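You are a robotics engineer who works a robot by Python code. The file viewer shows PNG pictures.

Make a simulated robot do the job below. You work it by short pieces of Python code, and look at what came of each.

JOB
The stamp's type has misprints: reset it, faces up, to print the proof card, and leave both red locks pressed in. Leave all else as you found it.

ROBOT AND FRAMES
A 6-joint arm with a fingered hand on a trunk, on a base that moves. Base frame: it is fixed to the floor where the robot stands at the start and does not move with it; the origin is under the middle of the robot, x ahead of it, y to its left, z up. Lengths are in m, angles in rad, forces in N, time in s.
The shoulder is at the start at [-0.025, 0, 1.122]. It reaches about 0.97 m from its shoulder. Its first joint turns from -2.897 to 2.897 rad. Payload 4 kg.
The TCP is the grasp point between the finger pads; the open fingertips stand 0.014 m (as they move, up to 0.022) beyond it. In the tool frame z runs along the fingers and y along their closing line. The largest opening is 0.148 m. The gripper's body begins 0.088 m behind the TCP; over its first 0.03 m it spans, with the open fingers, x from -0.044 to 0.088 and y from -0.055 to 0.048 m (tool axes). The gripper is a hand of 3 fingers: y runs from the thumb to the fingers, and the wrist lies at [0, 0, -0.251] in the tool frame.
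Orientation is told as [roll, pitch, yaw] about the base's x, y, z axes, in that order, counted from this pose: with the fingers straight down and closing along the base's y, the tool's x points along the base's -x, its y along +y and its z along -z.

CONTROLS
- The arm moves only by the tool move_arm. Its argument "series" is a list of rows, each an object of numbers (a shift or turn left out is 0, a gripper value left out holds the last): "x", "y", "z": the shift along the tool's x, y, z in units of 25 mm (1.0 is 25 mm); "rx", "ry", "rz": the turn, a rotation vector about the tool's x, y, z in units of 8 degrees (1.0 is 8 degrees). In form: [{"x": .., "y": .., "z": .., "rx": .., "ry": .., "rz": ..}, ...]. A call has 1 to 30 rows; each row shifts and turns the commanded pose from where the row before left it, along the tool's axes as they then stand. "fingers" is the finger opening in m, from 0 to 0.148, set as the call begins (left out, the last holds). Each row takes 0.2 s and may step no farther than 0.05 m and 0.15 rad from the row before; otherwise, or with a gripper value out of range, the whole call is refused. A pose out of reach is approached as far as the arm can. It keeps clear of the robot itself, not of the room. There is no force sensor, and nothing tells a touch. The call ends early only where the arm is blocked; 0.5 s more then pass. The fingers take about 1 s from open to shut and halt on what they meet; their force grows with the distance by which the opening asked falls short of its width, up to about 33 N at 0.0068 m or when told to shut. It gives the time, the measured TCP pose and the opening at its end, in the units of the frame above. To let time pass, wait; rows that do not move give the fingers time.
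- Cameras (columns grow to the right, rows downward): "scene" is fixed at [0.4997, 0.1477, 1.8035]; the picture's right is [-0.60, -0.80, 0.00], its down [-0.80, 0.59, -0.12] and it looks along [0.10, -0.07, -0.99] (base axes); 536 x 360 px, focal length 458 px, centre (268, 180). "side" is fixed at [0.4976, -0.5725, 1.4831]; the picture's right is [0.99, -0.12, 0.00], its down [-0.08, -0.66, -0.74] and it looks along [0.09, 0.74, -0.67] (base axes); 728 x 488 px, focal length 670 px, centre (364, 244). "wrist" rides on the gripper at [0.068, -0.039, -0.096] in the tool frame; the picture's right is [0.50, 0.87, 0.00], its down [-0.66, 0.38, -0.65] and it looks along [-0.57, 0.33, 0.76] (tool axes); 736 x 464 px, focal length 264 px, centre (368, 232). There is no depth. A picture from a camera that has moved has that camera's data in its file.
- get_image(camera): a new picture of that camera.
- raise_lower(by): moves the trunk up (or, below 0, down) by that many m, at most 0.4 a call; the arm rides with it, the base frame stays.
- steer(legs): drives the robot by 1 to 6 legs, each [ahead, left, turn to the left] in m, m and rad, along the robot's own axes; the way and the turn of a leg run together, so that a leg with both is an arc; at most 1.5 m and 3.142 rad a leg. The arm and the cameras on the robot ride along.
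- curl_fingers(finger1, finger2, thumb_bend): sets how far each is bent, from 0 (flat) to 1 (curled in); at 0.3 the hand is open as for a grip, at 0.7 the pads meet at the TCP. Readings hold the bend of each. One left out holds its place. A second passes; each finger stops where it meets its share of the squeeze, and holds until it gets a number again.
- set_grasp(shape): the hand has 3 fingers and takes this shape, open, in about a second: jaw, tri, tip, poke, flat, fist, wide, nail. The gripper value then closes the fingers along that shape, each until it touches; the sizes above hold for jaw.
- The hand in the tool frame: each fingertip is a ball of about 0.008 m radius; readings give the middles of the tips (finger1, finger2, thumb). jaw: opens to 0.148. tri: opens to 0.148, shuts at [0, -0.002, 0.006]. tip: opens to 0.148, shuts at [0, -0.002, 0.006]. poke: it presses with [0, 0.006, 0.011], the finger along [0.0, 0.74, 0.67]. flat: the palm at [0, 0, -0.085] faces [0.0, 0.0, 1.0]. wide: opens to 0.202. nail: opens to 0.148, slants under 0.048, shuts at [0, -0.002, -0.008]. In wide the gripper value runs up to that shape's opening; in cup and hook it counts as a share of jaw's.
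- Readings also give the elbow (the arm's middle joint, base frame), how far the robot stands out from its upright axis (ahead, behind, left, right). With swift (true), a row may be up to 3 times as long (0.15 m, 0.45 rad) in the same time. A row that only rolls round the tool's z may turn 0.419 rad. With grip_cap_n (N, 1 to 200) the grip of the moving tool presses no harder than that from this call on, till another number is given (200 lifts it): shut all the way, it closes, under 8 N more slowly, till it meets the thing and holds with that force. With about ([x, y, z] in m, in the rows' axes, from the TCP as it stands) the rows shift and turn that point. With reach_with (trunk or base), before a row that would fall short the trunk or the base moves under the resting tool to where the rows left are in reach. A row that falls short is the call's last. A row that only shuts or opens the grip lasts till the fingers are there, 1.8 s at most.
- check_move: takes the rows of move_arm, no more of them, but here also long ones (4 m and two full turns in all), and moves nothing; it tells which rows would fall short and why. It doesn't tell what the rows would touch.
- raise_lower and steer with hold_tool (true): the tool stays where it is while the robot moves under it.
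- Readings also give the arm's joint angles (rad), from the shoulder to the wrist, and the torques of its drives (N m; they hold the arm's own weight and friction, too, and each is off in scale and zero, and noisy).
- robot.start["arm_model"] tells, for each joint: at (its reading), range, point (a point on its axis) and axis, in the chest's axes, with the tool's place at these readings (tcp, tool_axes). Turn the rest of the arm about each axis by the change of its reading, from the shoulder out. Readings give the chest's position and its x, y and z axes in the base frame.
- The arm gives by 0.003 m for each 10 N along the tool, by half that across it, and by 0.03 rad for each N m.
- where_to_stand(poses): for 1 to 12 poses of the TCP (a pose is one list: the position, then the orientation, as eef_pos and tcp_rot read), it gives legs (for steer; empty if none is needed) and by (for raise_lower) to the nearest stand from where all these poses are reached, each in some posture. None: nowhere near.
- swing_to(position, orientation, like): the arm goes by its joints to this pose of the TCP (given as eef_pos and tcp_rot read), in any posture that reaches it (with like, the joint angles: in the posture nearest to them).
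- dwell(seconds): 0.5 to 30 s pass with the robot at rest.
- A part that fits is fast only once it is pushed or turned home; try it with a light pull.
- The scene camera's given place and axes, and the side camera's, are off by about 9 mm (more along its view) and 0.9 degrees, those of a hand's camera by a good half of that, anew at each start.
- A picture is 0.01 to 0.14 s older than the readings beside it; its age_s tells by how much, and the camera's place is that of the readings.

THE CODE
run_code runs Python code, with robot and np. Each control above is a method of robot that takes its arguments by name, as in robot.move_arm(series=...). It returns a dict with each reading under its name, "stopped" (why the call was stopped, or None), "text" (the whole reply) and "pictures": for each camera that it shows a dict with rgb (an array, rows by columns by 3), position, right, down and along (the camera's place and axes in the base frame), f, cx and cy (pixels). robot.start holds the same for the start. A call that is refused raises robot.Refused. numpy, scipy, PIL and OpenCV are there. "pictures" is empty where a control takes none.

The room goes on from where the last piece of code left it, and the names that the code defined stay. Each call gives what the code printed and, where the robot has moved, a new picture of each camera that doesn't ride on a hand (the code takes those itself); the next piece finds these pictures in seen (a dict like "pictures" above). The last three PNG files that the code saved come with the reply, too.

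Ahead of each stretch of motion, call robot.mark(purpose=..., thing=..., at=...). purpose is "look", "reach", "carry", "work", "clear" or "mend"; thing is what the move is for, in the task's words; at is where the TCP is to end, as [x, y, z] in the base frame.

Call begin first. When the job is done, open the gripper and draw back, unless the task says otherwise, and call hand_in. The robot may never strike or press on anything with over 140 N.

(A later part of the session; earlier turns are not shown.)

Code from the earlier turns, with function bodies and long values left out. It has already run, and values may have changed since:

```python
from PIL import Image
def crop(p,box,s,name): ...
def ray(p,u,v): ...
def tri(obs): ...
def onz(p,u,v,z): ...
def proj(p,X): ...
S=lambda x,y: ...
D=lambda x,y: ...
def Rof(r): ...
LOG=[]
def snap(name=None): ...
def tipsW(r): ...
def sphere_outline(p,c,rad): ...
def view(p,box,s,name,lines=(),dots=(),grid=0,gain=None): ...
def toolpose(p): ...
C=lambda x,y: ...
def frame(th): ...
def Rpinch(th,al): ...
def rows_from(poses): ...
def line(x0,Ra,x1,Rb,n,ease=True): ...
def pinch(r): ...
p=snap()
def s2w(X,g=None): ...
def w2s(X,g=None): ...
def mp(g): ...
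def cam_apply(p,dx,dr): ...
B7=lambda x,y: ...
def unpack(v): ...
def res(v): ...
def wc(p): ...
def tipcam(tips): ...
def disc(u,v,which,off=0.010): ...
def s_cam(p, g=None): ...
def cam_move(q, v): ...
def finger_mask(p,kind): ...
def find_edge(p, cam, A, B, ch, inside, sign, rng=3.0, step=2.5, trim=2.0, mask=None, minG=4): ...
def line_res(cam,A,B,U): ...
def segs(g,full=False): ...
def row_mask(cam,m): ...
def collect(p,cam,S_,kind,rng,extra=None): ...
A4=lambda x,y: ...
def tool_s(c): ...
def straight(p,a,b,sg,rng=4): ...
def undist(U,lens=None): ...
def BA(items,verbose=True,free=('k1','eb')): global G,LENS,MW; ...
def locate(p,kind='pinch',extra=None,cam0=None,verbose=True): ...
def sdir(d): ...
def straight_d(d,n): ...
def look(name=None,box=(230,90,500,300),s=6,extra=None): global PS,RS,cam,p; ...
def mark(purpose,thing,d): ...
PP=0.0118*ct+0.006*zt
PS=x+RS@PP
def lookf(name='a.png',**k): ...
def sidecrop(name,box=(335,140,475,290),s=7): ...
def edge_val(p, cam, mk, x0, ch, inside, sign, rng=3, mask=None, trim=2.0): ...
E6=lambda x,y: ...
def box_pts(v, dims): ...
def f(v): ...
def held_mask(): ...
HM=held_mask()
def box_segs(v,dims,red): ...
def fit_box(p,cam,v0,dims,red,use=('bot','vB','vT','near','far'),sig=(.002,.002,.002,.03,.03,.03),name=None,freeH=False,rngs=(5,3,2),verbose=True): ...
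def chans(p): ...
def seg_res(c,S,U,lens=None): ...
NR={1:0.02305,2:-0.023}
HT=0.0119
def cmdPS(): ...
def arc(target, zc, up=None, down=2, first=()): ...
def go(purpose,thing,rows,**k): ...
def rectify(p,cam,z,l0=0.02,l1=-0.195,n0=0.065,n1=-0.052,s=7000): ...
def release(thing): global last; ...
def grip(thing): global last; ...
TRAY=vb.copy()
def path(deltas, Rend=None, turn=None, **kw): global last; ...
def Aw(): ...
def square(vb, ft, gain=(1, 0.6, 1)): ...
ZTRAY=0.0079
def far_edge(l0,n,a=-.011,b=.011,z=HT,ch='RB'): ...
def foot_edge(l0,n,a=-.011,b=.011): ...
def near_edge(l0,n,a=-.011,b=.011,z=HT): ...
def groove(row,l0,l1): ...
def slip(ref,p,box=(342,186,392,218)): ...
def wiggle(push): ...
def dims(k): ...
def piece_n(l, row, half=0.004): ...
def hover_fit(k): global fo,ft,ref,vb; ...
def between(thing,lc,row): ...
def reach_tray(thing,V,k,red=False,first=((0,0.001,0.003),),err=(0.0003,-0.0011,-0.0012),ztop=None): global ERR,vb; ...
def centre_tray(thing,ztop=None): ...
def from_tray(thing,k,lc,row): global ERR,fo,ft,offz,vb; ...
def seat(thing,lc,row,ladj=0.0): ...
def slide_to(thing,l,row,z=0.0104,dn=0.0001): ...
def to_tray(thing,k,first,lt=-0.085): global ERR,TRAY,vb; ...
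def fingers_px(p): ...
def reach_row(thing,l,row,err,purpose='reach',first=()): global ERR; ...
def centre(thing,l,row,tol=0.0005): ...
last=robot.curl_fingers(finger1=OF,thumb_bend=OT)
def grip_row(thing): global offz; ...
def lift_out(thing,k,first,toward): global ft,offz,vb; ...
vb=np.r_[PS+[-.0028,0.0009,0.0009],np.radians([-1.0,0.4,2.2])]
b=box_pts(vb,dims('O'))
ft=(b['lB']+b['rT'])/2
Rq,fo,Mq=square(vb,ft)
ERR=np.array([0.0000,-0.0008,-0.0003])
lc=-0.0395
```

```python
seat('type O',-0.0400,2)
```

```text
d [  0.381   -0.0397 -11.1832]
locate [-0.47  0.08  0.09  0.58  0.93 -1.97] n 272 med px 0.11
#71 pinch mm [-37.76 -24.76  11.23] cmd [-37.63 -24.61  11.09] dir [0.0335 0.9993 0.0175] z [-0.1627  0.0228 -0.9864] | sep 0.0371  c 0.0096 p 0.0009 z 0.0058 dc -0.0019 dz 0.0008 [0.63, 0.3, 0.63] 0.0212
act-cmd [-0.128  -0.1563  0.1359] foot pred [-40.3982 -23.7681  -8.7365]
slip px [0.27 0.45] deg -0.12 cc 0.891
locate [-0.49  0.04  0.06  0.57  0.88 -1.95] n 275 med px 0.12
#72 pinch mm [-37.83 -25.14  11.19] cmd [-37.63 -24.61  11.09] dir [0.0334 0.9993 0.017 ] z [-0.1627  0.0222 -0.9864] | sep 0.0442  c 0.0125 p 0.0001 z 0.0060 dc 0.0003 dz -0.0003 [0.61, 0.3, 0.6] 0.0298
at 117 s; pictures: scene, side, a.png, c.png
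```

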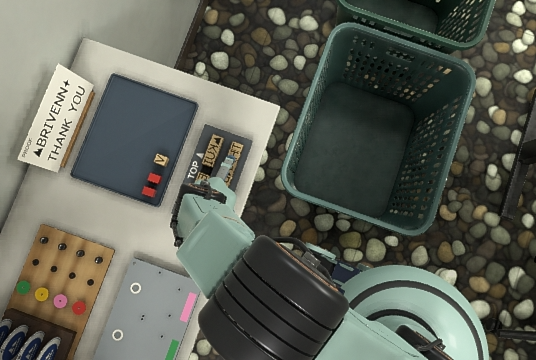

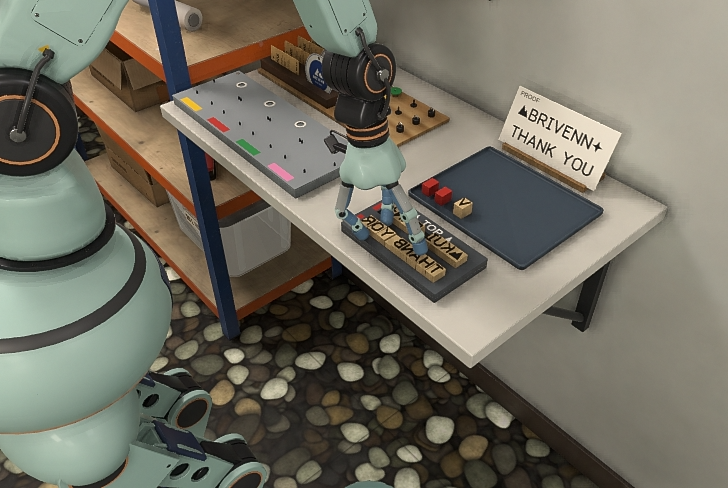

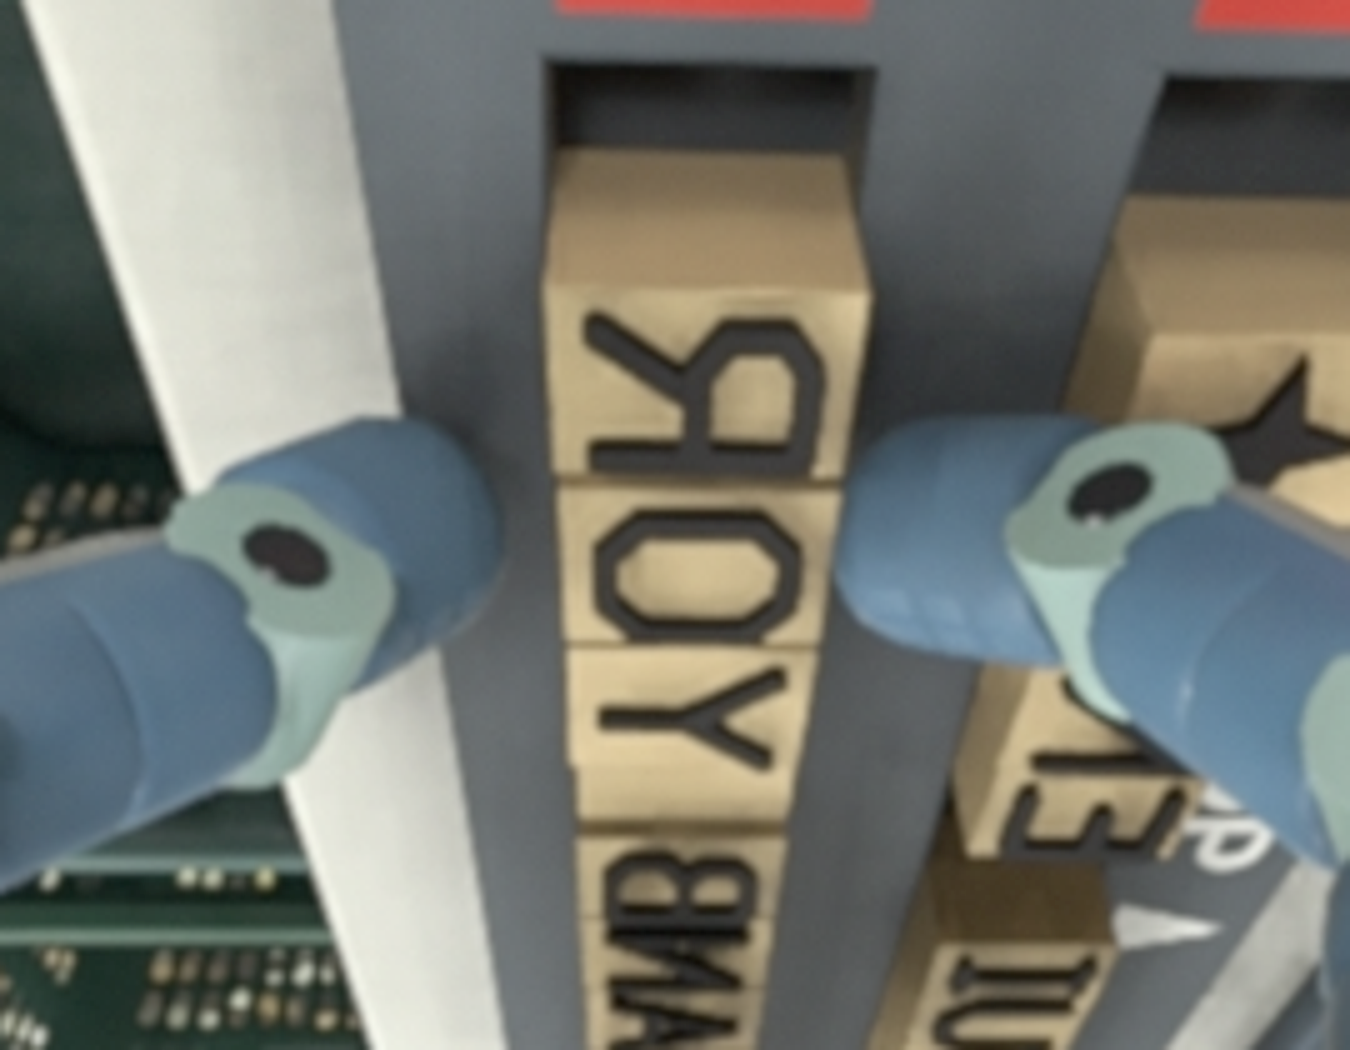

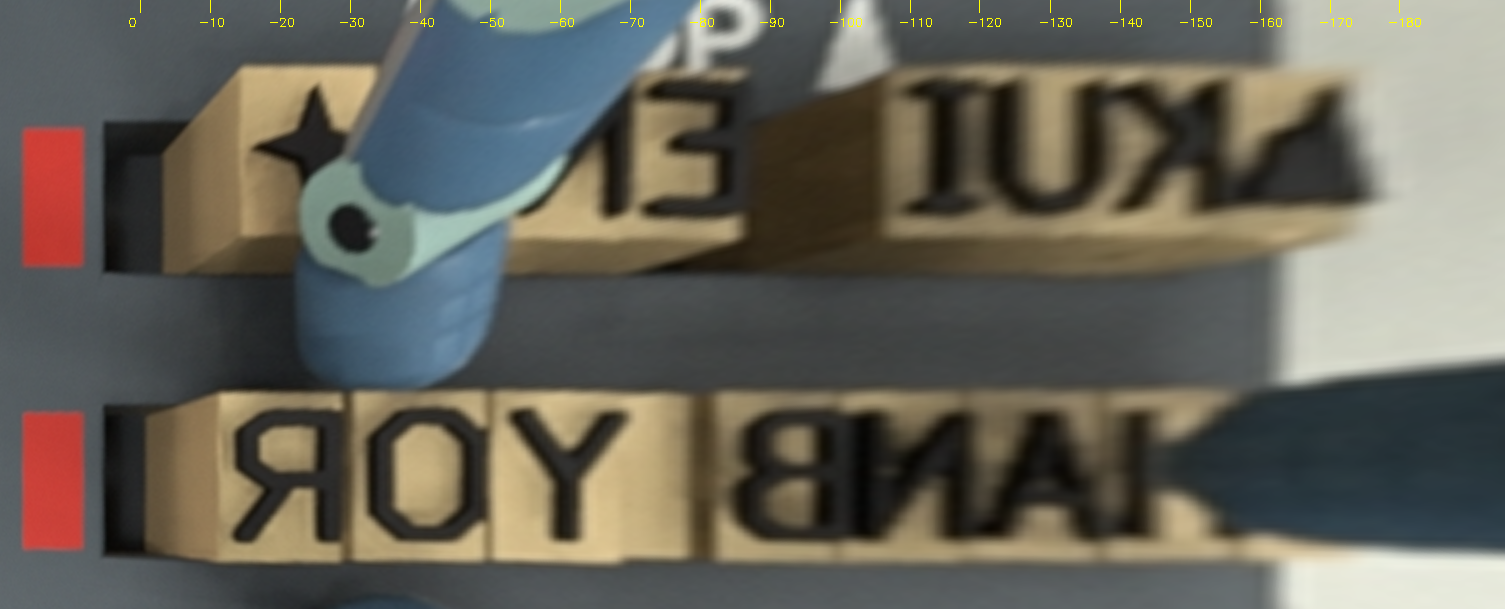

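```python
prev=None
for i,L in enumerate(LOG):
    if 'cam' not in L or 'cmd' not in L: continue
    x,RS_=tool_s(L['cam']);ps=x+RS_@PP;c=w2s(L['cmd'][0]+L['cmd'][1]@PP)
    r=L['r'];e=np.array(r['eef_pos'])
    print(i,np.round(ps*1000,1),'act-cmd',np.round((ps-c)*1000,2),'eef-cmd',np.round((w2s(e)-w2s(L['cmd'][0]))*1000,2),'w',r['gripper_width'])
```

```text
4 [-13.5  24.2  69.5] act-cmd [0.99 0.57 0.3 ] eef-cmd [ 0.51  1.3  -0.48] w 0.0373
5 [-6.3 21.8 22.9] act-cmd [ 1.67 -0.94 -0.62] eef-cmd [ 0.76 -1.32 -0.65] w 0.0247
6 [-8.2 23.1  9.8] act-cmd [ 1.27 -0.81 -0.73] eef-cmd [ 0.95 -0.52 -1.31] w 0.0309
7 [-5.8 18.6 14.9] act-cmd [ 3.7  -5.35  4.4 ] eef-cmd [ 2.85 -5.02  4.49] w 0.0187
8 [-7.8 22.4 11.4] act-cmd [ 1.74 -1.54  0.89] eef-cmd [ 0.67 -1.91 -0.01] w 0.0305
9 [-8.2 23.3 10.5] act-cmd [ 1.31 -0.62  0.03] eef-cmd [ 0.95  0.2  -0.61] w 0.0208
10 [-8.8 23.4 17.7] act-cmd [ 0.74 -0.49 -0.76] eef-cmd [ 0.25 -1.1  -1.21] w 0.0204
11 [-8.1 54.6 40. ] act-cmd [ 1.4   0.7  -0.48] eef-cmd [ 1.15  0.96 -1.01] w 0.0204
12 [-11.6 123.3   2.6] act-cmd [ 0.85 -1.25 -0.4 ] eef-cmd [ 1.16 -1.02 -0.61] w 0.0222
13 [-11.6 123.3   1.9] act-cmd [ 0.79 -1.25 -1.08] eef-cmd [ 1.07 -1.08 -1.11] w 0.0318
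14 [ -5.8 -21.7  10.5] act-cmd [ 1.72  0.3  -0.69] eef-cmd [ 1.59  0.34 -0.11] w 0.031
15 [ -5.9 -23.3  10.5] act-cmd [ 1.63  0.04 -0.3 ] eef-cmd [ 1.14 -0.57 -0.11] w 0.0204
16 [ -7.2 -23.6  19.6] act-cmd [ 0.26 -0.31 -0.15] eef-cmd [-0.05 -0.41 -0.41] w 0.0211
17 [-40.8 122.1   7.4] act-cmd [ 0.12 -1.32 -1.41] eef-cmd [ 0.88 -0.66 -1.24] w 0.0213
18 [-40.9 121.9   7.5] act-cmd [ 0.02 -1.46 -1.32] eef-cmd [ 0.79 -0.72 -1.04] w 0.0269
19 [-25.6  23.2  10.7] act-cmd [-0.43  0.56 -0.49] eef-cmd [-0.59  0.83 -0.81] w 0.0272
20 [-25.5  23.3  10.7] act-cmd [-0.27  0.6  -0.48] eef-cmd [-0.45  0.8  -0.71] w 0.0225
21 [-30.6  53.8  37.4] act-cmd [ 0.63  1.11 -1.77] eef-cmd [ 0.31  0.93 -2.51] w 0.0227
22 [-79.  122.9   7.3] act-cmd [ 0.15 -0.9  -0.97] eef-cmd [ 0.18 -0.25 -0.32] w 0.0223
23 [-79.  122.9   7.3] act-cmd [ 0.17 -0.91 -1.  ] eef-cmd [ 0.18 -0.25 -0.32] w 0.0316
24 [-126.3  -24.8   11.1] act-cmd [ 1.74 -0.56 -0.34] eef-cmd [ 1.16  0.29 -0.41] w 0.0314
25 [-128.2  -24.2   10.1] act-cmd [ 1.56 -1.17 -0.83] eef-cmd [ 1.3  -0.58 -1.11] w 0.0235
26 [-97.9  -2.2  39.8] act-cmd [ 1.87 -2.2  -1.06] eef-cmd [ 1.05 -1.31 -1.21] w 0.0234
27 [-22.4  22.8  23.9] act-cmd [ 0.53 -0.97  0.6 ] eef-cmd [-0.04 -0.41  0.65] w 0.0234
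28 [-25.4  23.4  10.1] act-cmd [ 0.56 -0.38  0.2 ] eef-cmd [0.16 0.73 0.05] w 0.0229
29 [-25.5  23.5  10.1] act-cmd [ 0.47 -0.28  0.15] eef-cmd [0.1  0.81 0.05] w 0.0285
30 [-78.5 122.2   6.5] act-cmd [ 0.34 -1.37 -0.93] eef-cmd [ 0.6  -1.06 -0.87] w 0.0292
31 [-78.5 122.    6.7] act-cmd [ 0.28 -1.53 -0.78] eef-cmd [ 0.65 -1.14 -0.67] w 0.0241
32 [-103.3   51.1   42.1] act-cmd [-0.48 -0.45 -0.33] eef-cmd [-1.31 -0.5   0.03] w 0.0241
33 [-128.   -22.6   37.1] act-cmd [-0.16 -0.24  0.41] eef-cmd [-1.99  1.02  0.19] w 0.0241
34 [-125.5  -22.9   22.5] act-cmd [ 0.64 -0.27  0.16] eef-cmd [ 0.96  0.37 -0.2 ] w 0.0241
35 [-126.3  -22.5   10.6] act-cmd [0.44 0.14 0.04] eef-cmd [-0.07  0.09  0.74] w 0.0241
36 [-126.2  -22.6   10.6] act-cmd [0.46 0.02 0.04] eef-cmd [-0.15  0.03  0.74] w 0.0295
37 [-146.8  -23.7   10.2] act-cmd [ 0.36 -0.77 -0.12] eef-cmd [-0.62  0.35  0.43] w 0.0291
38 [-146.5  -23.8   10.5] act-cmd [ 0.66 -0.86  0.11] eef-cmd [-0.34  0.3   0.63] w 0.0214
39 [-83.6 122.6   5.2] act-cmd [ 0.19 -1.04 -2.22] eef-cmd [ 0.36  0.48 -0.98] w 0.021
40 [-83.3 122.9   5.5] act-cmd [ 0.53 -0.73 -1.96] eef-cmd [ 0.44  0.53 -0.98] w 0.0303
41 [-58.6 -24.5   9.7] act-cmd [ 0.43 -1.35 -1.32] eef-cmd [-0.64 -1.33 -0.91] w 0.0302
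42 [-58.2 -23.5  10.7] act-cmd [ 0.73 -1.99 -1.02] eef-cmd [-0.62 -1.39 -1.33] w 0.0244
43 [-111.3  -22.3   41.9] act-cmd [-0.42 -0.71 -0.77] eef-cmd [-0.57  0.02 -0.83] w 0.0222
44 [-56.3 -22.2  10.9] act-cmd [ 1.43 -0.4  -0.43] eef-cmd [ 0.54 -0.39 -0.71] w 0.0291
45 [-57.6 -23.8  10.2] act-cmd [ 1.09 -0.95 -0.62] eef-cmd [ 1.51 -1.39 -0.55] w 0.0212
46 [-142.8  -25.1   39.8] act-cmd [-0.02 -2.24 -1.01] eef-cmd [-1.49 -1.77 -1.85] w 0.0211
47 [-144.5  -22.5   35.6] act-cmd [-0.3  -0.96 -0.3 ] eef-cmd [-0.52 -1.43 -0.19] w 0.0211
48 [-143.9  -23.    22.1] act-cmd [ 0.21 -0.15 -0.35] eef-cmd [-1.49  0.6   0.02] w 0.0211
49 [-144.3  -24.4   11.2] act-cmd [ 0.21 -0.56 -0.15] eef-cmd [-0.34 -0.06 -0.33] w 0.0214
50 [-144.3  -24.4   11.3] act-cmd [ 0.2  -0.56  0.01] eef-cmd [-0.34 -0.06 -0.13] w 0.0292
51 [-85.2 123.6   7.2] act-cmd [-0.47 -0.72 -0.32] eef-cmd [-0.14 -1.13 -0.51] w 0.0294
52 [-85.4 123.3   7.3] act-cmd [-0.67 -1.02 -0.15] eef-cmd [-0.17 -1.27 -0.41] w 0.0212
53 [-55.2 -23.1  39.1] act-cmd [ 0.74  0.01 -0.29] eef-cmd [0.5  0.09 0.78] w 0.0214
54 [-56.3 -23.9  21.9] act-cmd [ 0.48  0.04 -0.52] eef-cmd [-0.09  0.83 -2.07] w 0.0214
55 [-55.3 -24.1  11.7] act-cmd [ 1.44 -0.23  0.26] eef-cmd [0.77 0.52 0.99] w 0.0214
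56 [-55.3 -24.1  11.8] act-cmd [ 1.38 -0.25  0.37] eef-cmd [0.77 0.52 1.09] w 0.0281
57 [-38.3 -22.3   9.9] act-cmd [-0.23  0.17 -0.16] eef-cmd [-0.86  1.2  -0.65] w 0.0287
58 [-38.2 -23.   10.1] act-cmd [-0.1  -0.57  0.03] eef-cmd [-0.81  0.39 -0.15] w 0.0217
59 [-84.  121.9   6.1] act-cmd [-1.36 -1.14 -1.32] eef-cmd [-1.35 -1.06 -1.18] w 0.0211
60 [-37.7 -24.9   9.9] act-cmd [ 1.14 -1.37 -1.35] eef-cmd [ 0.1  -0.84 -1.91] w 0.0306
61 [-38.3 -23.4  11. ] act-cmd [ 0.93 -1.21 -0.71] eef-cmd [ 1.19 -1.08 -0.87] w 0.0215
62 [-47.2  -0.4  42.6] act-cmd [-0.15 -2.16 -0.1 ] eef-cmd [-1.4  -2.21 -1.17] w 0.0215
63 [-47.2  -0.4  42.6] act-cmd [-0.15 -2.17 -0.11] eef-cmd [-1.4  -2.21 -1.17] w 0.0215
64 [-83.4 122.6   6.7] act-cmd [-0.84 -0.35 -0.57] eef-cmd [-1.09  0.55 -0.01] w 0.0215
65 [-83.1 122.7   6.9] act-cmd [-0.54 -0.31 -0.44] eef-cmd [-0.84  0.36  0.09] w 0.0314
66 [-96.6  22.9  11.1] act-cmd [-0.22 -0.13 -0.35] eef-cmd [-0.78  0.57  0.39] w 0.0313
67 [-96.3  22.7  11.1] act-cmd [ 0.13 -0.36 -0.34] eef-cmd [-0.44  0.43  0.39] w 0.0214
68 [-75.5   3.9  42.2] act-cmd [-0.24 -1.1  -0.17] eef-cmd [-0.28 -0.94  0.09] w 0.0212
69 [-35.5 -22.7  36.8] act-cmd [ 1.15  0.47 -0.11] eef-cmd [-0.49  1.39 -1.07] w 0.0212
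70 [-38.1 -24.   22.1] act-cmd [-0.11  0.61 -0.13] eef-cmd [-0.85  0.43 -0.54] w 0.0212
71 [-37.8 -24.8  11.2] act-cmd [-0.13 -0.16  0.14] eef-cmd [-0.31 -0.72 -0.56] w 0.0212
72 [-37.8 -25.1  11.2] act-cmd [-0.2  -0.54  0.1 ] eef-cmd [-0.4  -1.14 -0.66] w 0.0298
at 117 s; pictures: none, as the robot has not moved
```

```python
V=TRAY.copy();V[2]=ZTRAY+0.0003
reach_tray('type V',V,'V',first=((0,0.0016,0.002),),err=(-0.0004,-0.0008,-0.0008))
print(fingers_px(p),last['gripper_width'])
view(p,(230,90,500,300),5,'a.png',gain=0.8)
```

```text
locate [-0.57 -0.07 -0.24 -0.33  1.66  4.2 ] n 70 med px 0.13
#73 pinch mm [-82.62 123.54   6.53] cmd [-82.78 124.03   7.1 ] dir [-0.0257  0.9997  0.0015] z [-0.1746 -0.003  -0.9846] | sep 0.0442  c 0.0125 p 0.0001 z 0.0060 dc 0.0003 dz -0.0003 [0.6, 0.3, 0.6] 0.0308
act-cmd [ 0.1602 -0.4972 -0.5722]
box top [-84.41 122.88   8.22] rot deg [0.05 0.12 1.26] H 21.00 foot [-84.45 122.89 -12.78] bot:0.08/0.12(30) vB:0.06/0.09(11) vT:-0.01/0.09(11) near:0.02/0.05(34) far:0.18/0.23(30) tB:-0.28/0.05(17) tT:-0.18/0.07(17)
off [-1.7855 -0.6608  1.6926]
[287.8 201.1 454.8 187.5] 0.0308
at 120 s; pictures: scene, side, b.png, a.png
```

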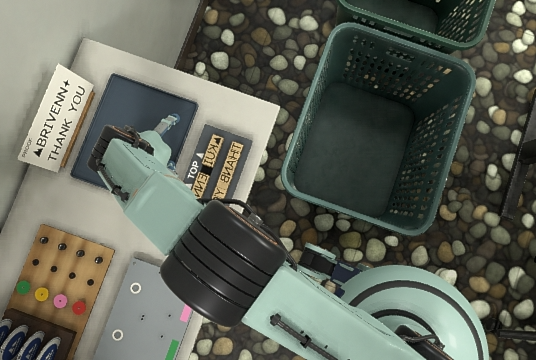

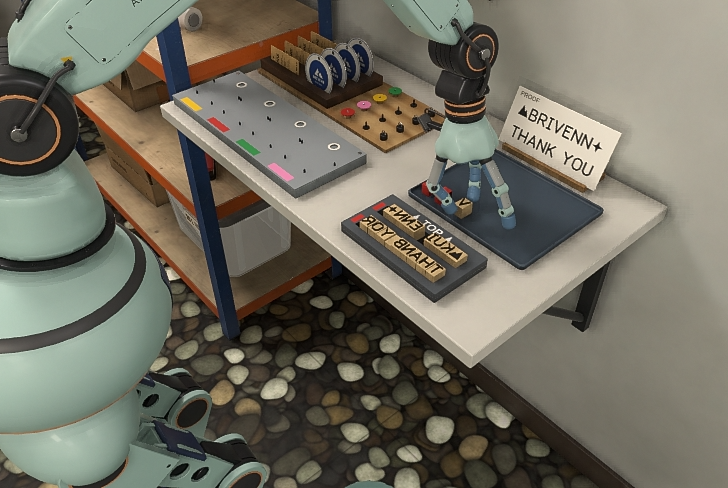

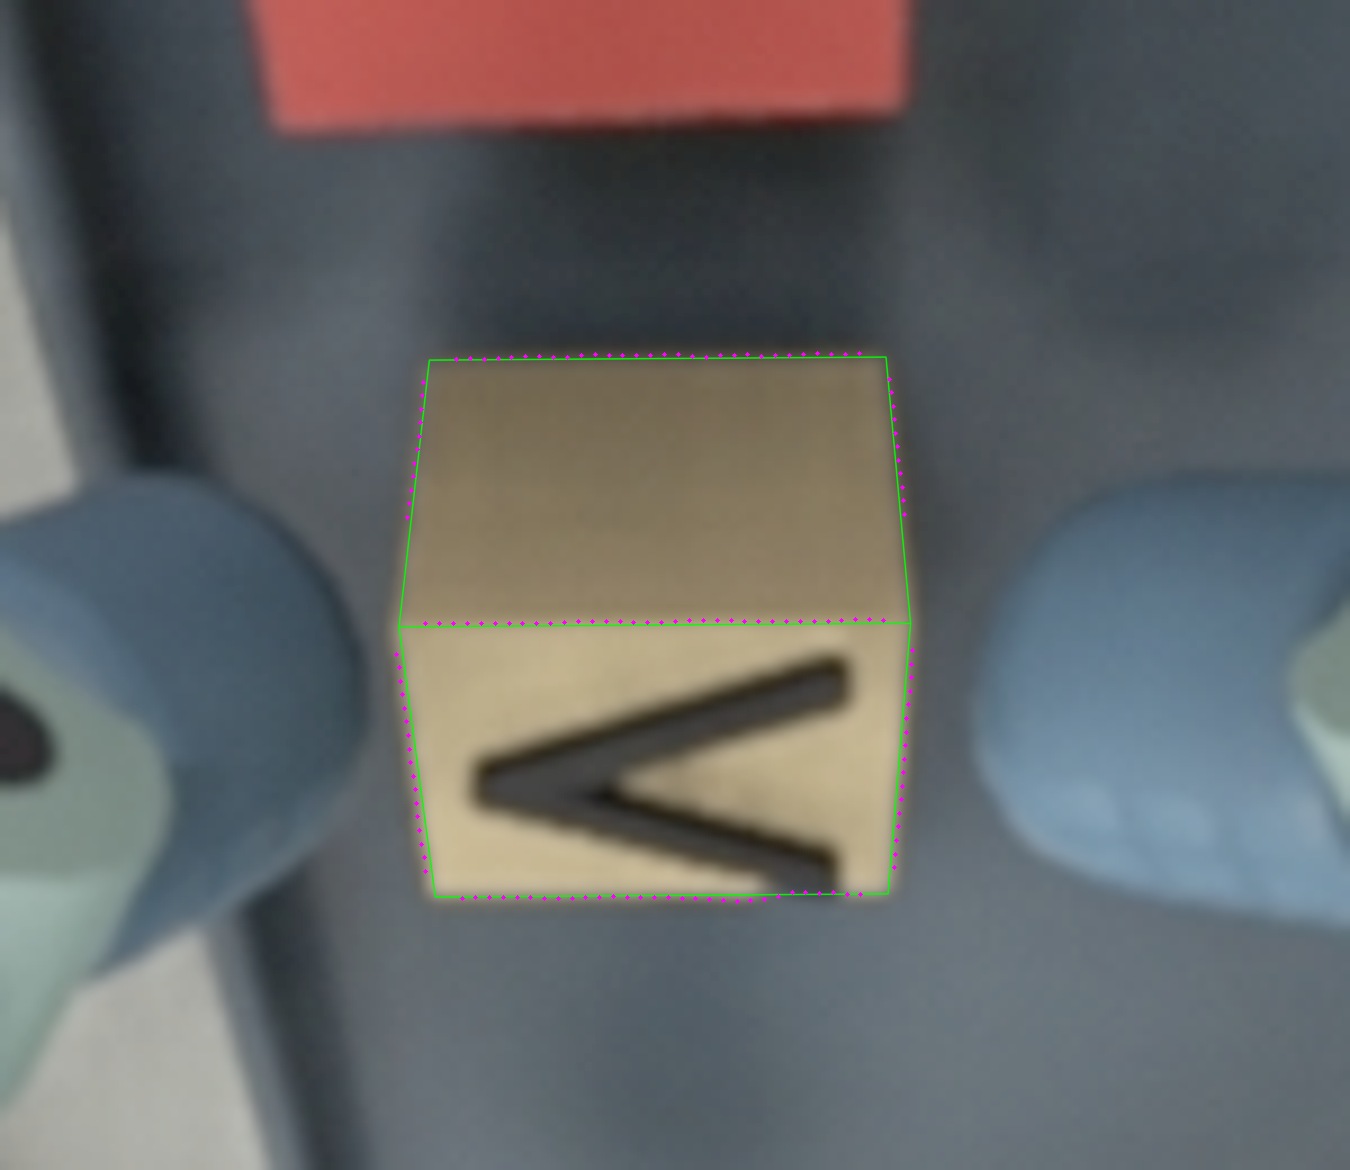

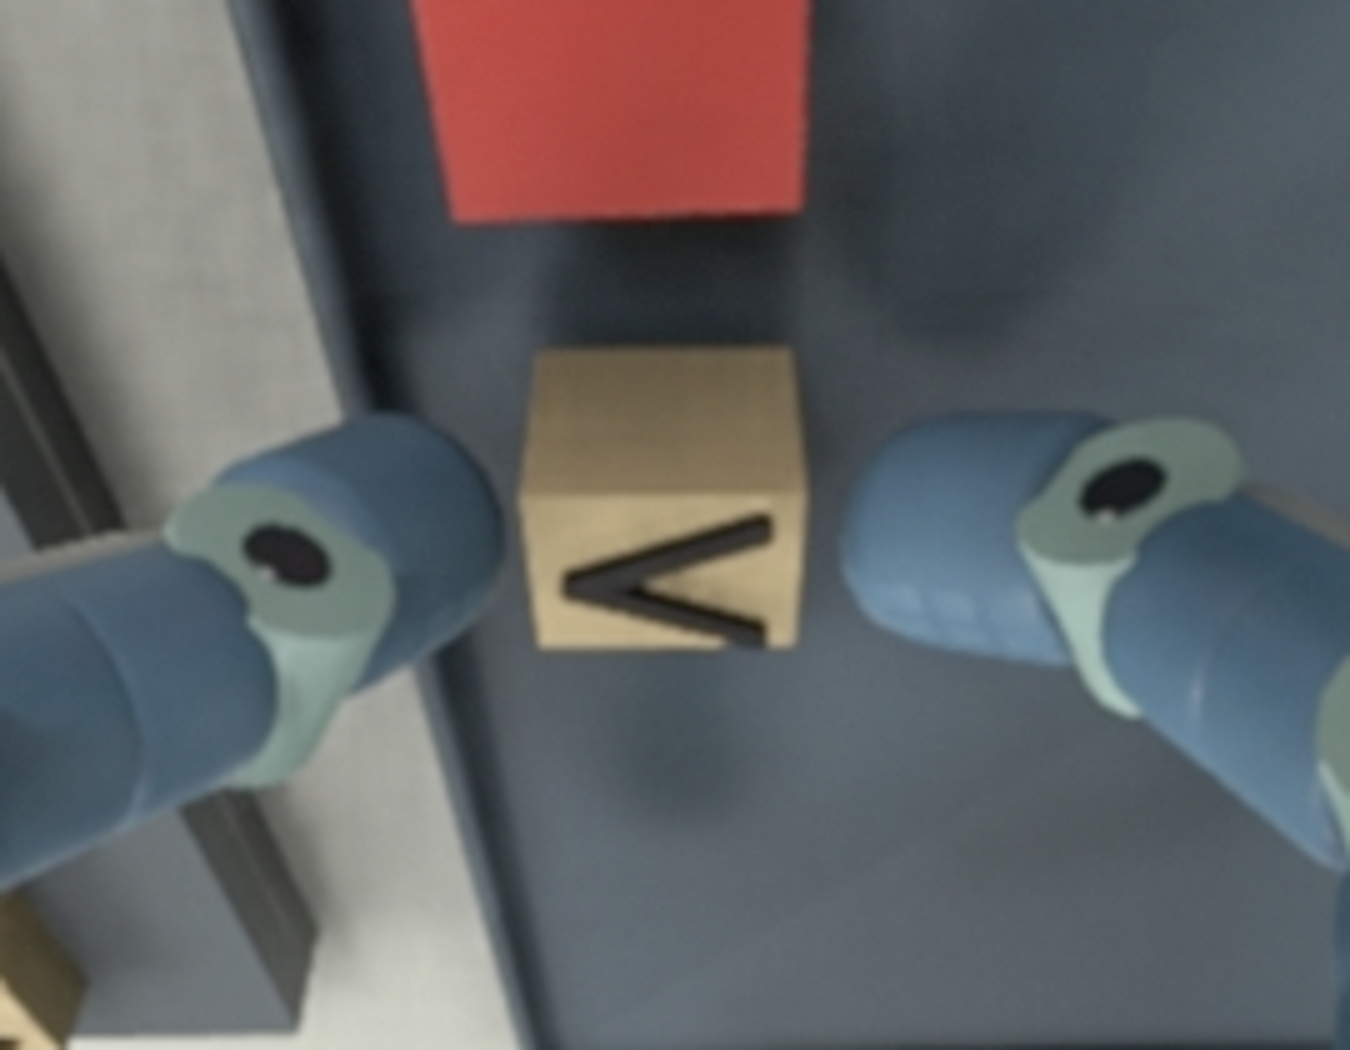

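```python
yaw=vb[5]
grip('type V');look(extra=HM);offz=ZTRAY+0.0002-PS[2]
print(fingers_px(p),last['gripper_width'],offz)
vb,ft=fit_box(p,cam,np.r_[vb[0]-0.001,PS[1],ZTRAY+.0002,0,0,yaw],dims('V'),False,sig=(.002,.002,.0003,.05,.05,.05),name='b.png');print('off',(vb[:3]-PS)*1000)
# the gap in row 1 from the earlier pictures
for i in (69,70,71,72):
    pp,cc=LOG[i]['pic'],LOG[i]['cam']
    print(i,'E far',edge_val(pp,cc,lambda x:((x,NR[1]-.0118,HT),(x,NR[1]-.0092,HT)),-0.086,'R',(-0.078,NR[1],HT),1,trim=0.5),'I near',edge_val(pp,cc,lambda x:((x,NR[1]-.011,HT),(x,NR[1]+.011,HT)),-0.1065,'R',(-0.114,NR[1],HT),1,trim=1.))
```

```text
locate [-0.58 -0.05 -0.21 -0.19  2.09  4.61] n 70 med px 0.12
#74 pinch mm [-82.6  123.47   6.76] cmd [-82.78 124.03   7.1 ] dir [-0.0264  0.9996  0.0021] z [-0.1748 -0.0025 -0.9846] | sep 0.0356  c 0.0090 p -0.0005 z 0.0060 dc -0.0011 dz -0.0002 [0.64, 0.3, 0.63] 0.021
[301.9 205.7 440.6 194.6] 0.021 0.0013363673576105989
box top [-86.52 123.43   8.58] rot deg [1.06 0.43 4.03] H 21.00 foot [-86.69 123.81 -12.42] bot:0.00/0.09(30) vB:-0.08/0.07(11) vT:-0.07/0.08(10) near:0.01/0.14(34) far:0.02/0.25(30)
off [-3.9205 -0.0426  1.8159]
69 E far (np.float64(-85.07), 2) I near (np.float64(-106.99), 19)
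70 E far (np.float64(-85.29), 3) I near (np.float64(-106.9), 21)
71 E far (np.float64(-85.37), 3) I near (np.float64(-106.79), 21)
72 E far (np.float64(-85.39), 3) I near (np.float64(-106.78), 21)
at 121 s; pictures: scene, side, b.png
```

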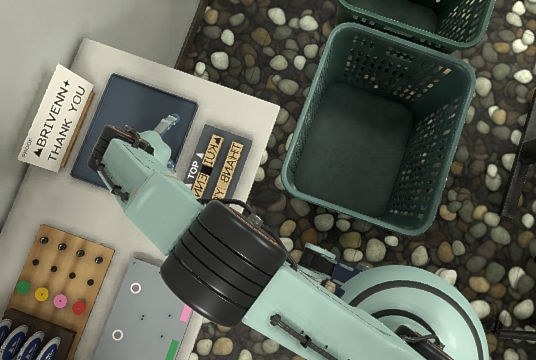

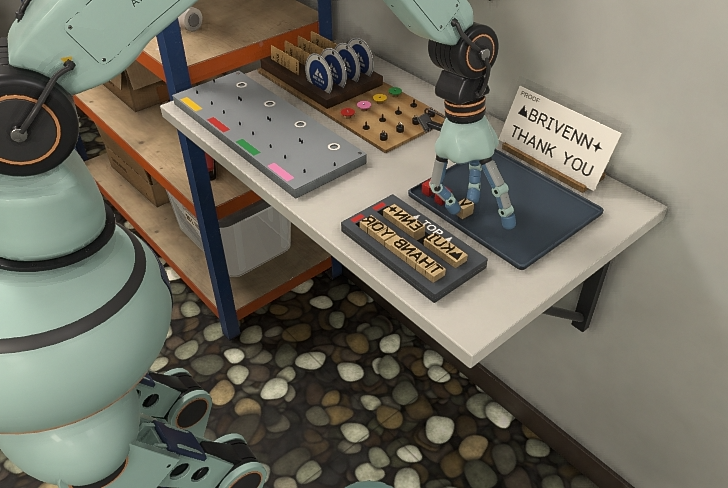

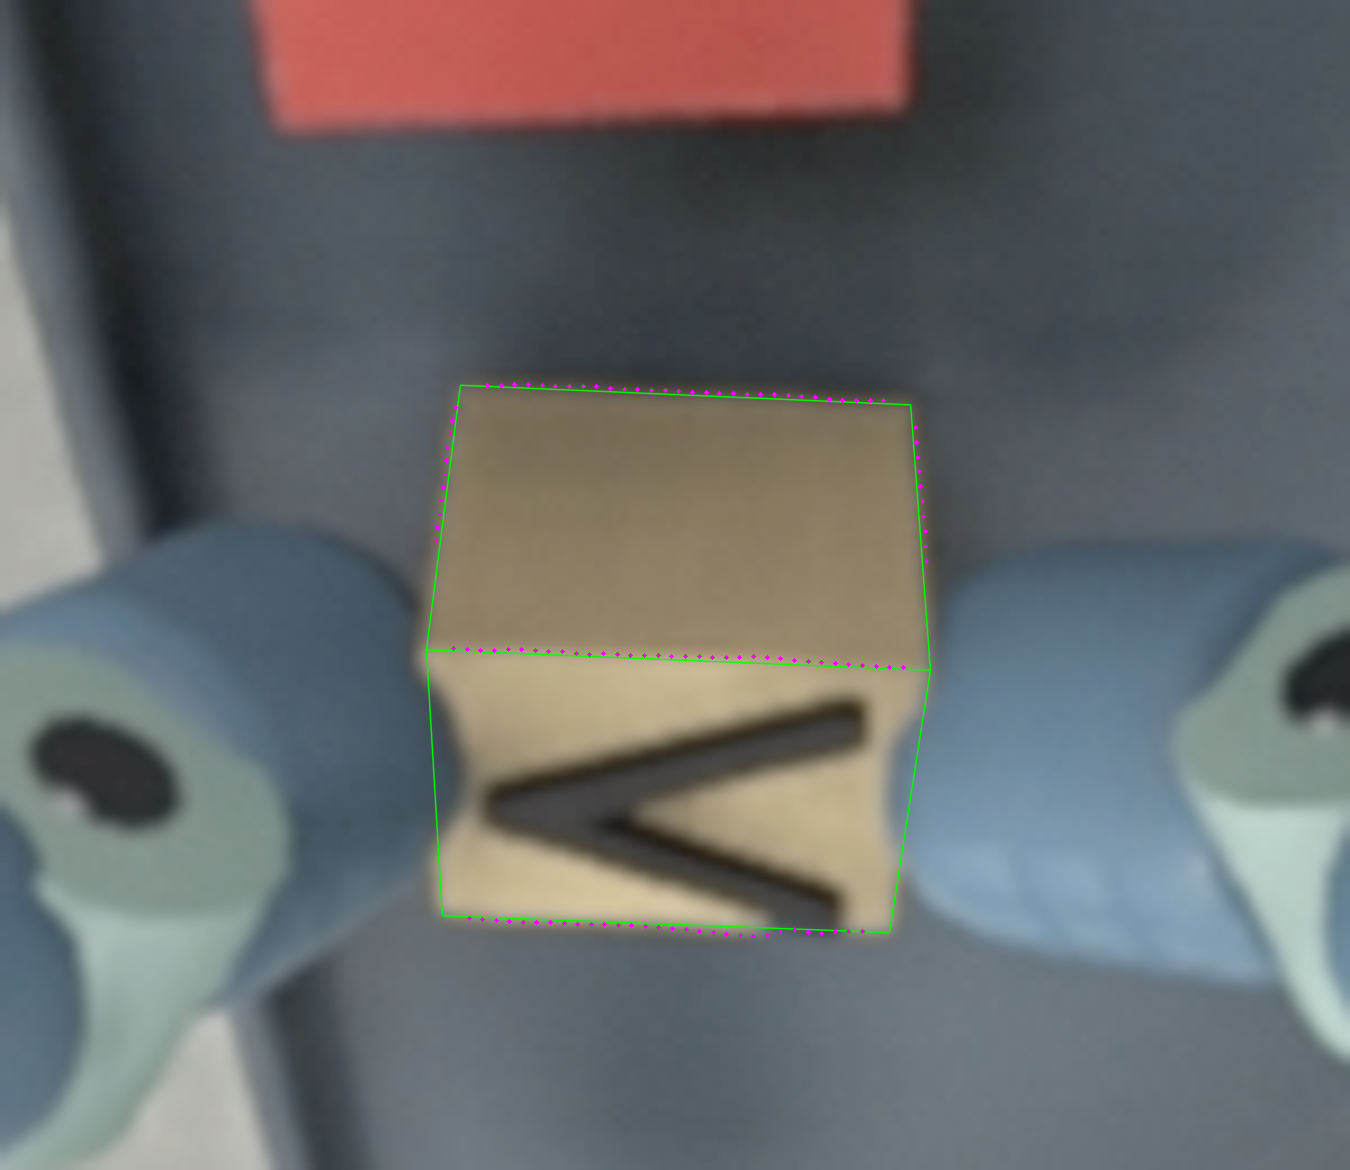

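```python
def carry_in(thing,k,lc,row,err,zf=0.0160,zc=0.042,turn=(2,6)):
    global Rq,fo,Mq,ERR
    Rq,fo,Mq=square(vb,ft);ERR=np.array(err)
    go('carry',thing,arc(np.array([lc,NR[row],zf])-fo,zc,down=2),Rend=Rq,turn=turn)
    hover_fit(k)
    Image.fromarray(rectify(p,cam,HT,n0=0.045,n1=-0.042)).save('c.png')
lc=-0.09625
carry_in('type V','V',lc,1,[0.0,-0.0004,-0.0003])
```

```text
locate [-1.16 -0.77 -0.28  1.07 -0.81 -1.48] n 166 med px 0.09
#75 pinch mm [-92.41  22.5   34.72] cmd [-92.27  23.18  35.5 ] dir [ 0.0433  0.9989 -0.0193] z [-0.1707 -0.0116 -0.9853] | sep 0.0349  c 0.0095 p -0.0008 z 0.0060 dc 0.0001 dz -0.0003 [0.64, 0.3, 0.62] 0.0212
box top [-96.17  22.51  36.79] rot deg [ 0.04  0.52 -0.41] H 21.00 foot [-96.36  22.52  15.79] bot:0.03/0.09(30) vB:-0.12/0.13(10) vT:-0.13/0.05(10) near:-0.04/0.29(34)
act-cmd [-0.1417 -0.6787 -0.7868] foot pred [-96.3917  22.7713  15.5132]
at 123 s; pictures: scene, side, b.png, c.png
```

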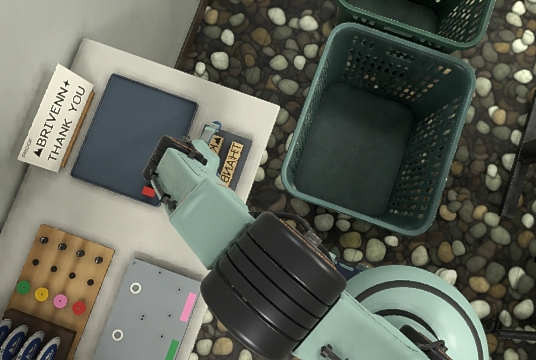

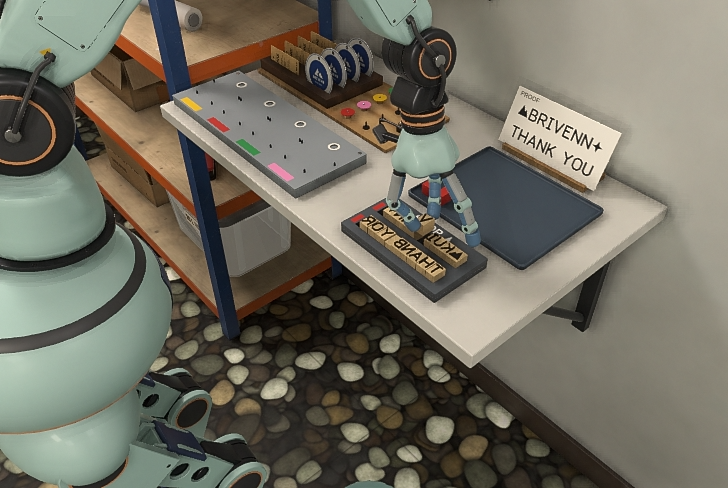

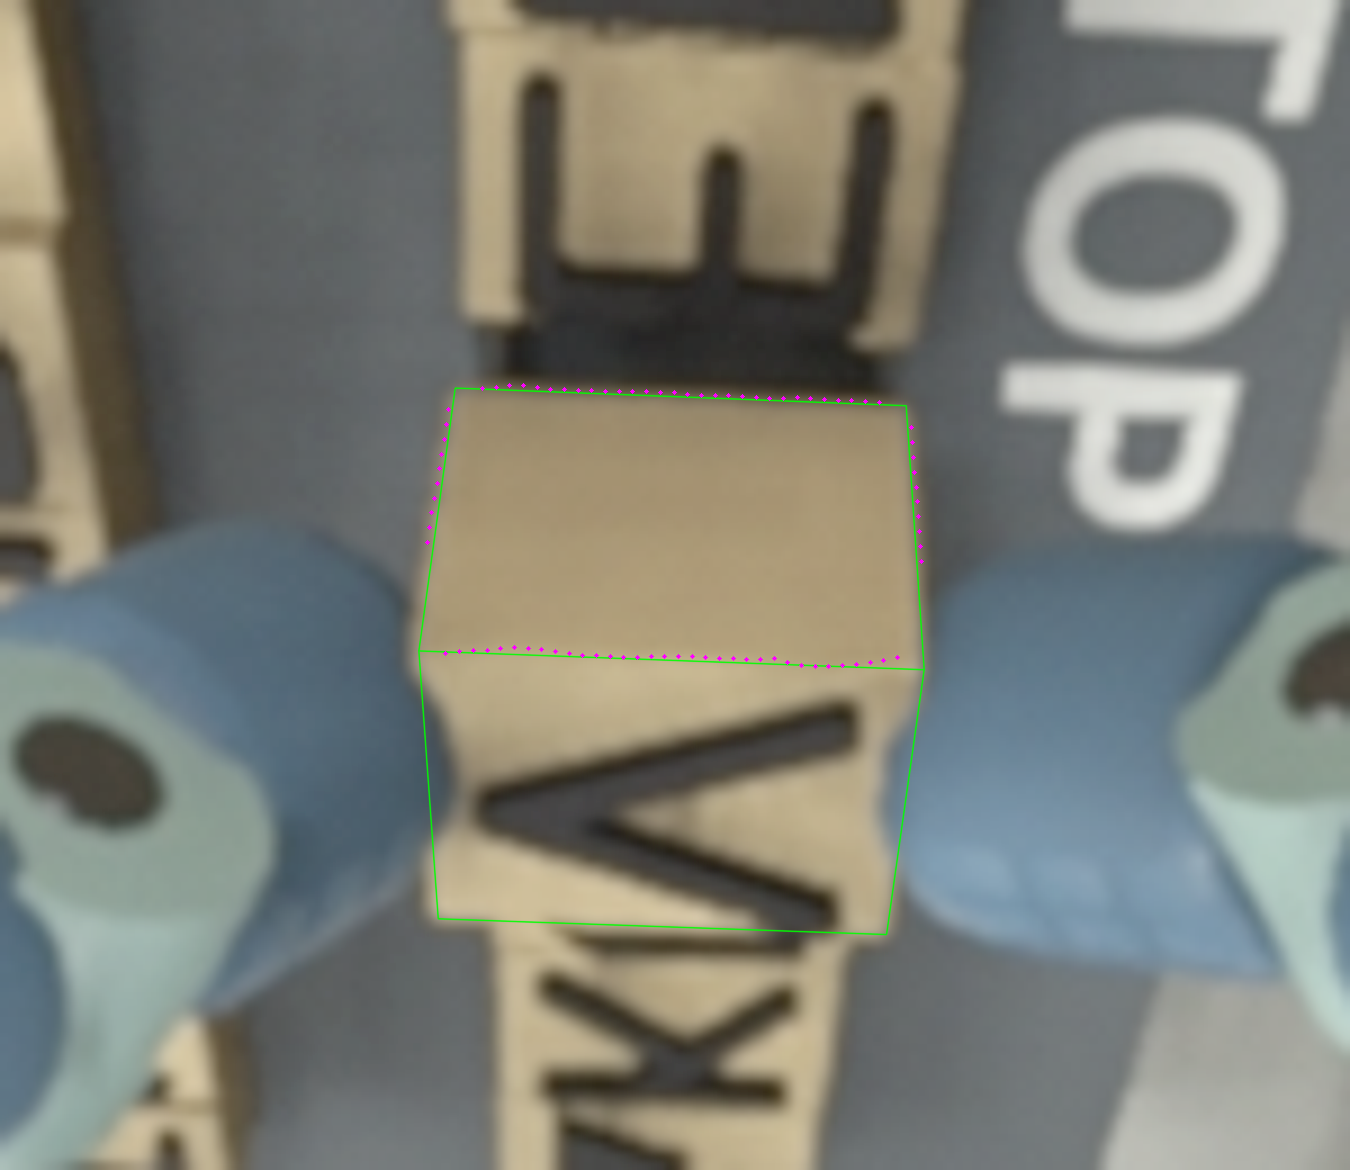

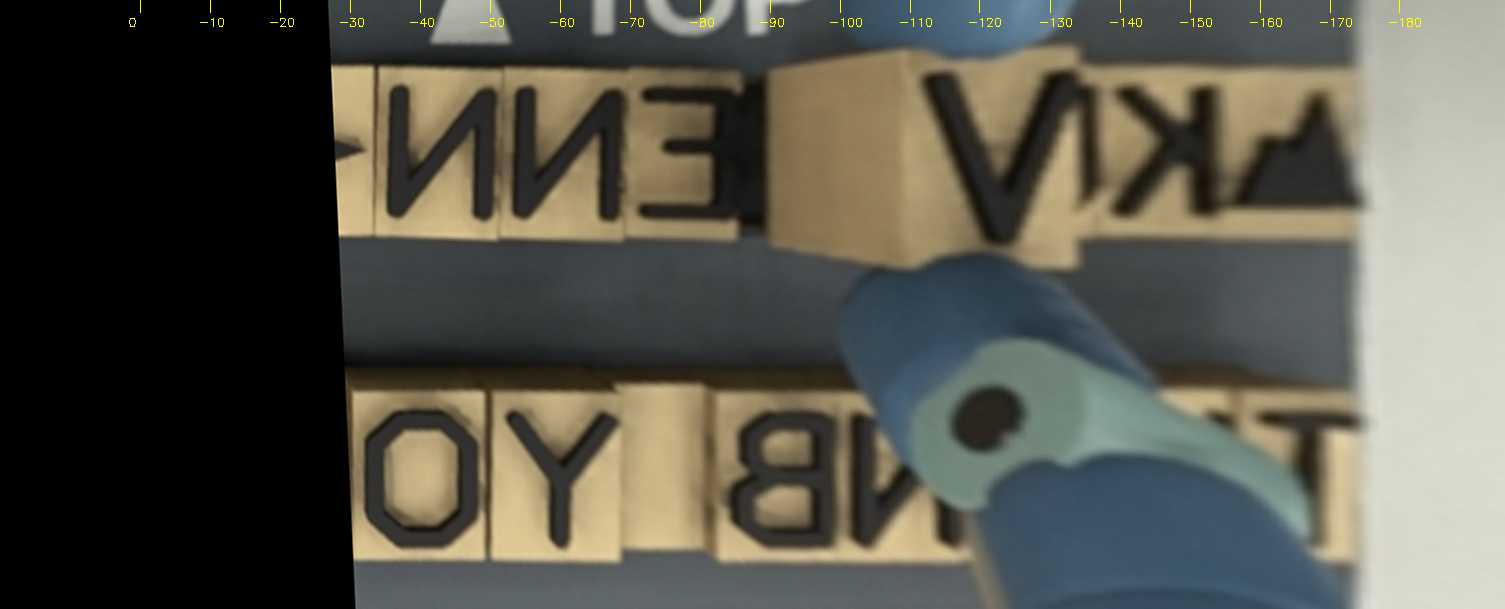

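```python
between('type V',lc,1)
```

```text
d [  0.1258   0.3044 -13.4523]
locate [ 0.89 -0.54  0.32  1.7  -0.71 -1.29] n 177 med px 0.09
#76 pinch mm [-92.04  23.05  21.61] cmd [-92.14  23.49  22.05] dir [ 0.0435  0.9989 -0.0181] z [-0.1706 -0.0104 -0.9853] | sep 0.0349  c 0.0095 p -0.0008 z 0.0060 dc 0.0001 dz -0.0003 [0.64, 0.3, 0.62] 0.0212
act-cmd [ 0.0975 -0.4328 -0.4434] foot pred [-96.0108  23.1959   2.5435]
slip px [0.01 0.07] deg 0.00 cc 0.973
at 124 s; pictures: scene, side, a.png
```

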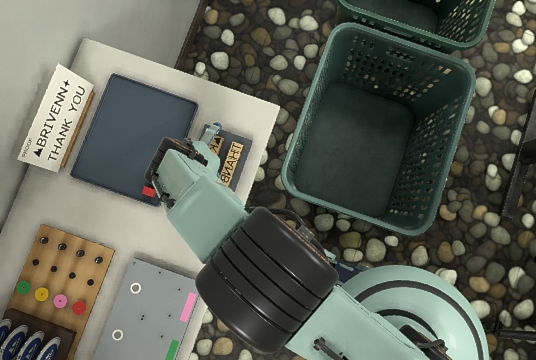

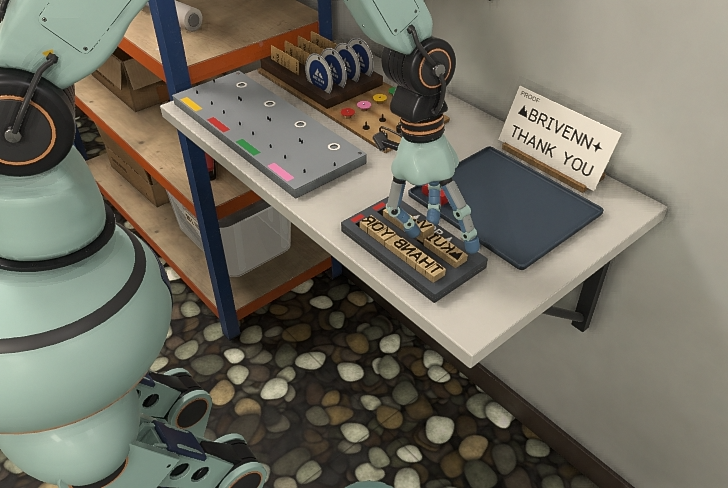

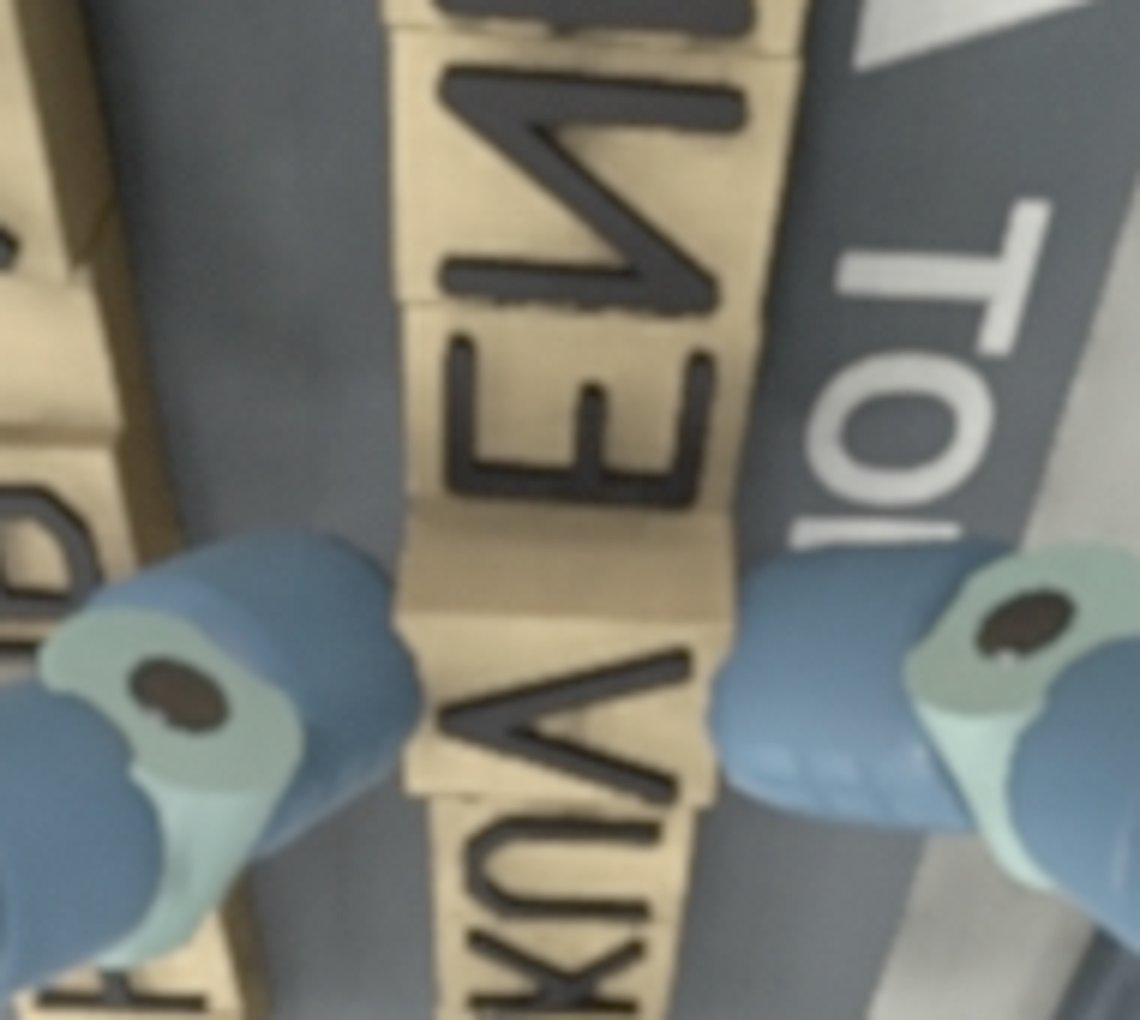

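```python
seat('type V',lc,1,ladj=-0.0006)
```

```text
d [ -0.7196  -0.1459 -11.5435]
locate [-0.68 -0.85  0.11 -1.15 -1.39 -1.35] n 210 med px 0.10
#77 pinch mm [-92.84  23.36  10.37] cmd [-92.86  23.34  10.51] dir [ 0.0427  0.9989 -0.02  ] z [-0.1702 -0.0125 -0.9853] | sep 0.0349  c 0.0095 p -0.0008 z 0.0060 dc 0.0001 dz -0.0003 [0.64, 0.3, 0.62] 0.0212
act-cmd [ 0.023   0.0254 -0.1368] foot pred [-96.8049  23.5082  -8.6934]
slip px [0.05 0.53] deg -0.19 cc 0.764
locate [-0.65 -0.94  0.06 -0.57 -1.24 -1.38] n 216 med px 0.10
#78 pinch mm [-92.83  23.39  10.54] cmd [-92.86  23.34  10.51] dir [ 0.043   0.9989 -0.0189] z [-0.1705 -0.0113 -0.9853] | sep 0.0451  c 0.0125 p 0.0002 z 0.0060 dc 0.0003 dz -0.0009 [0.6, 0.3, 0.6] 0.0303
at 127 s; pictures: scene, side, a.png, c.png
```

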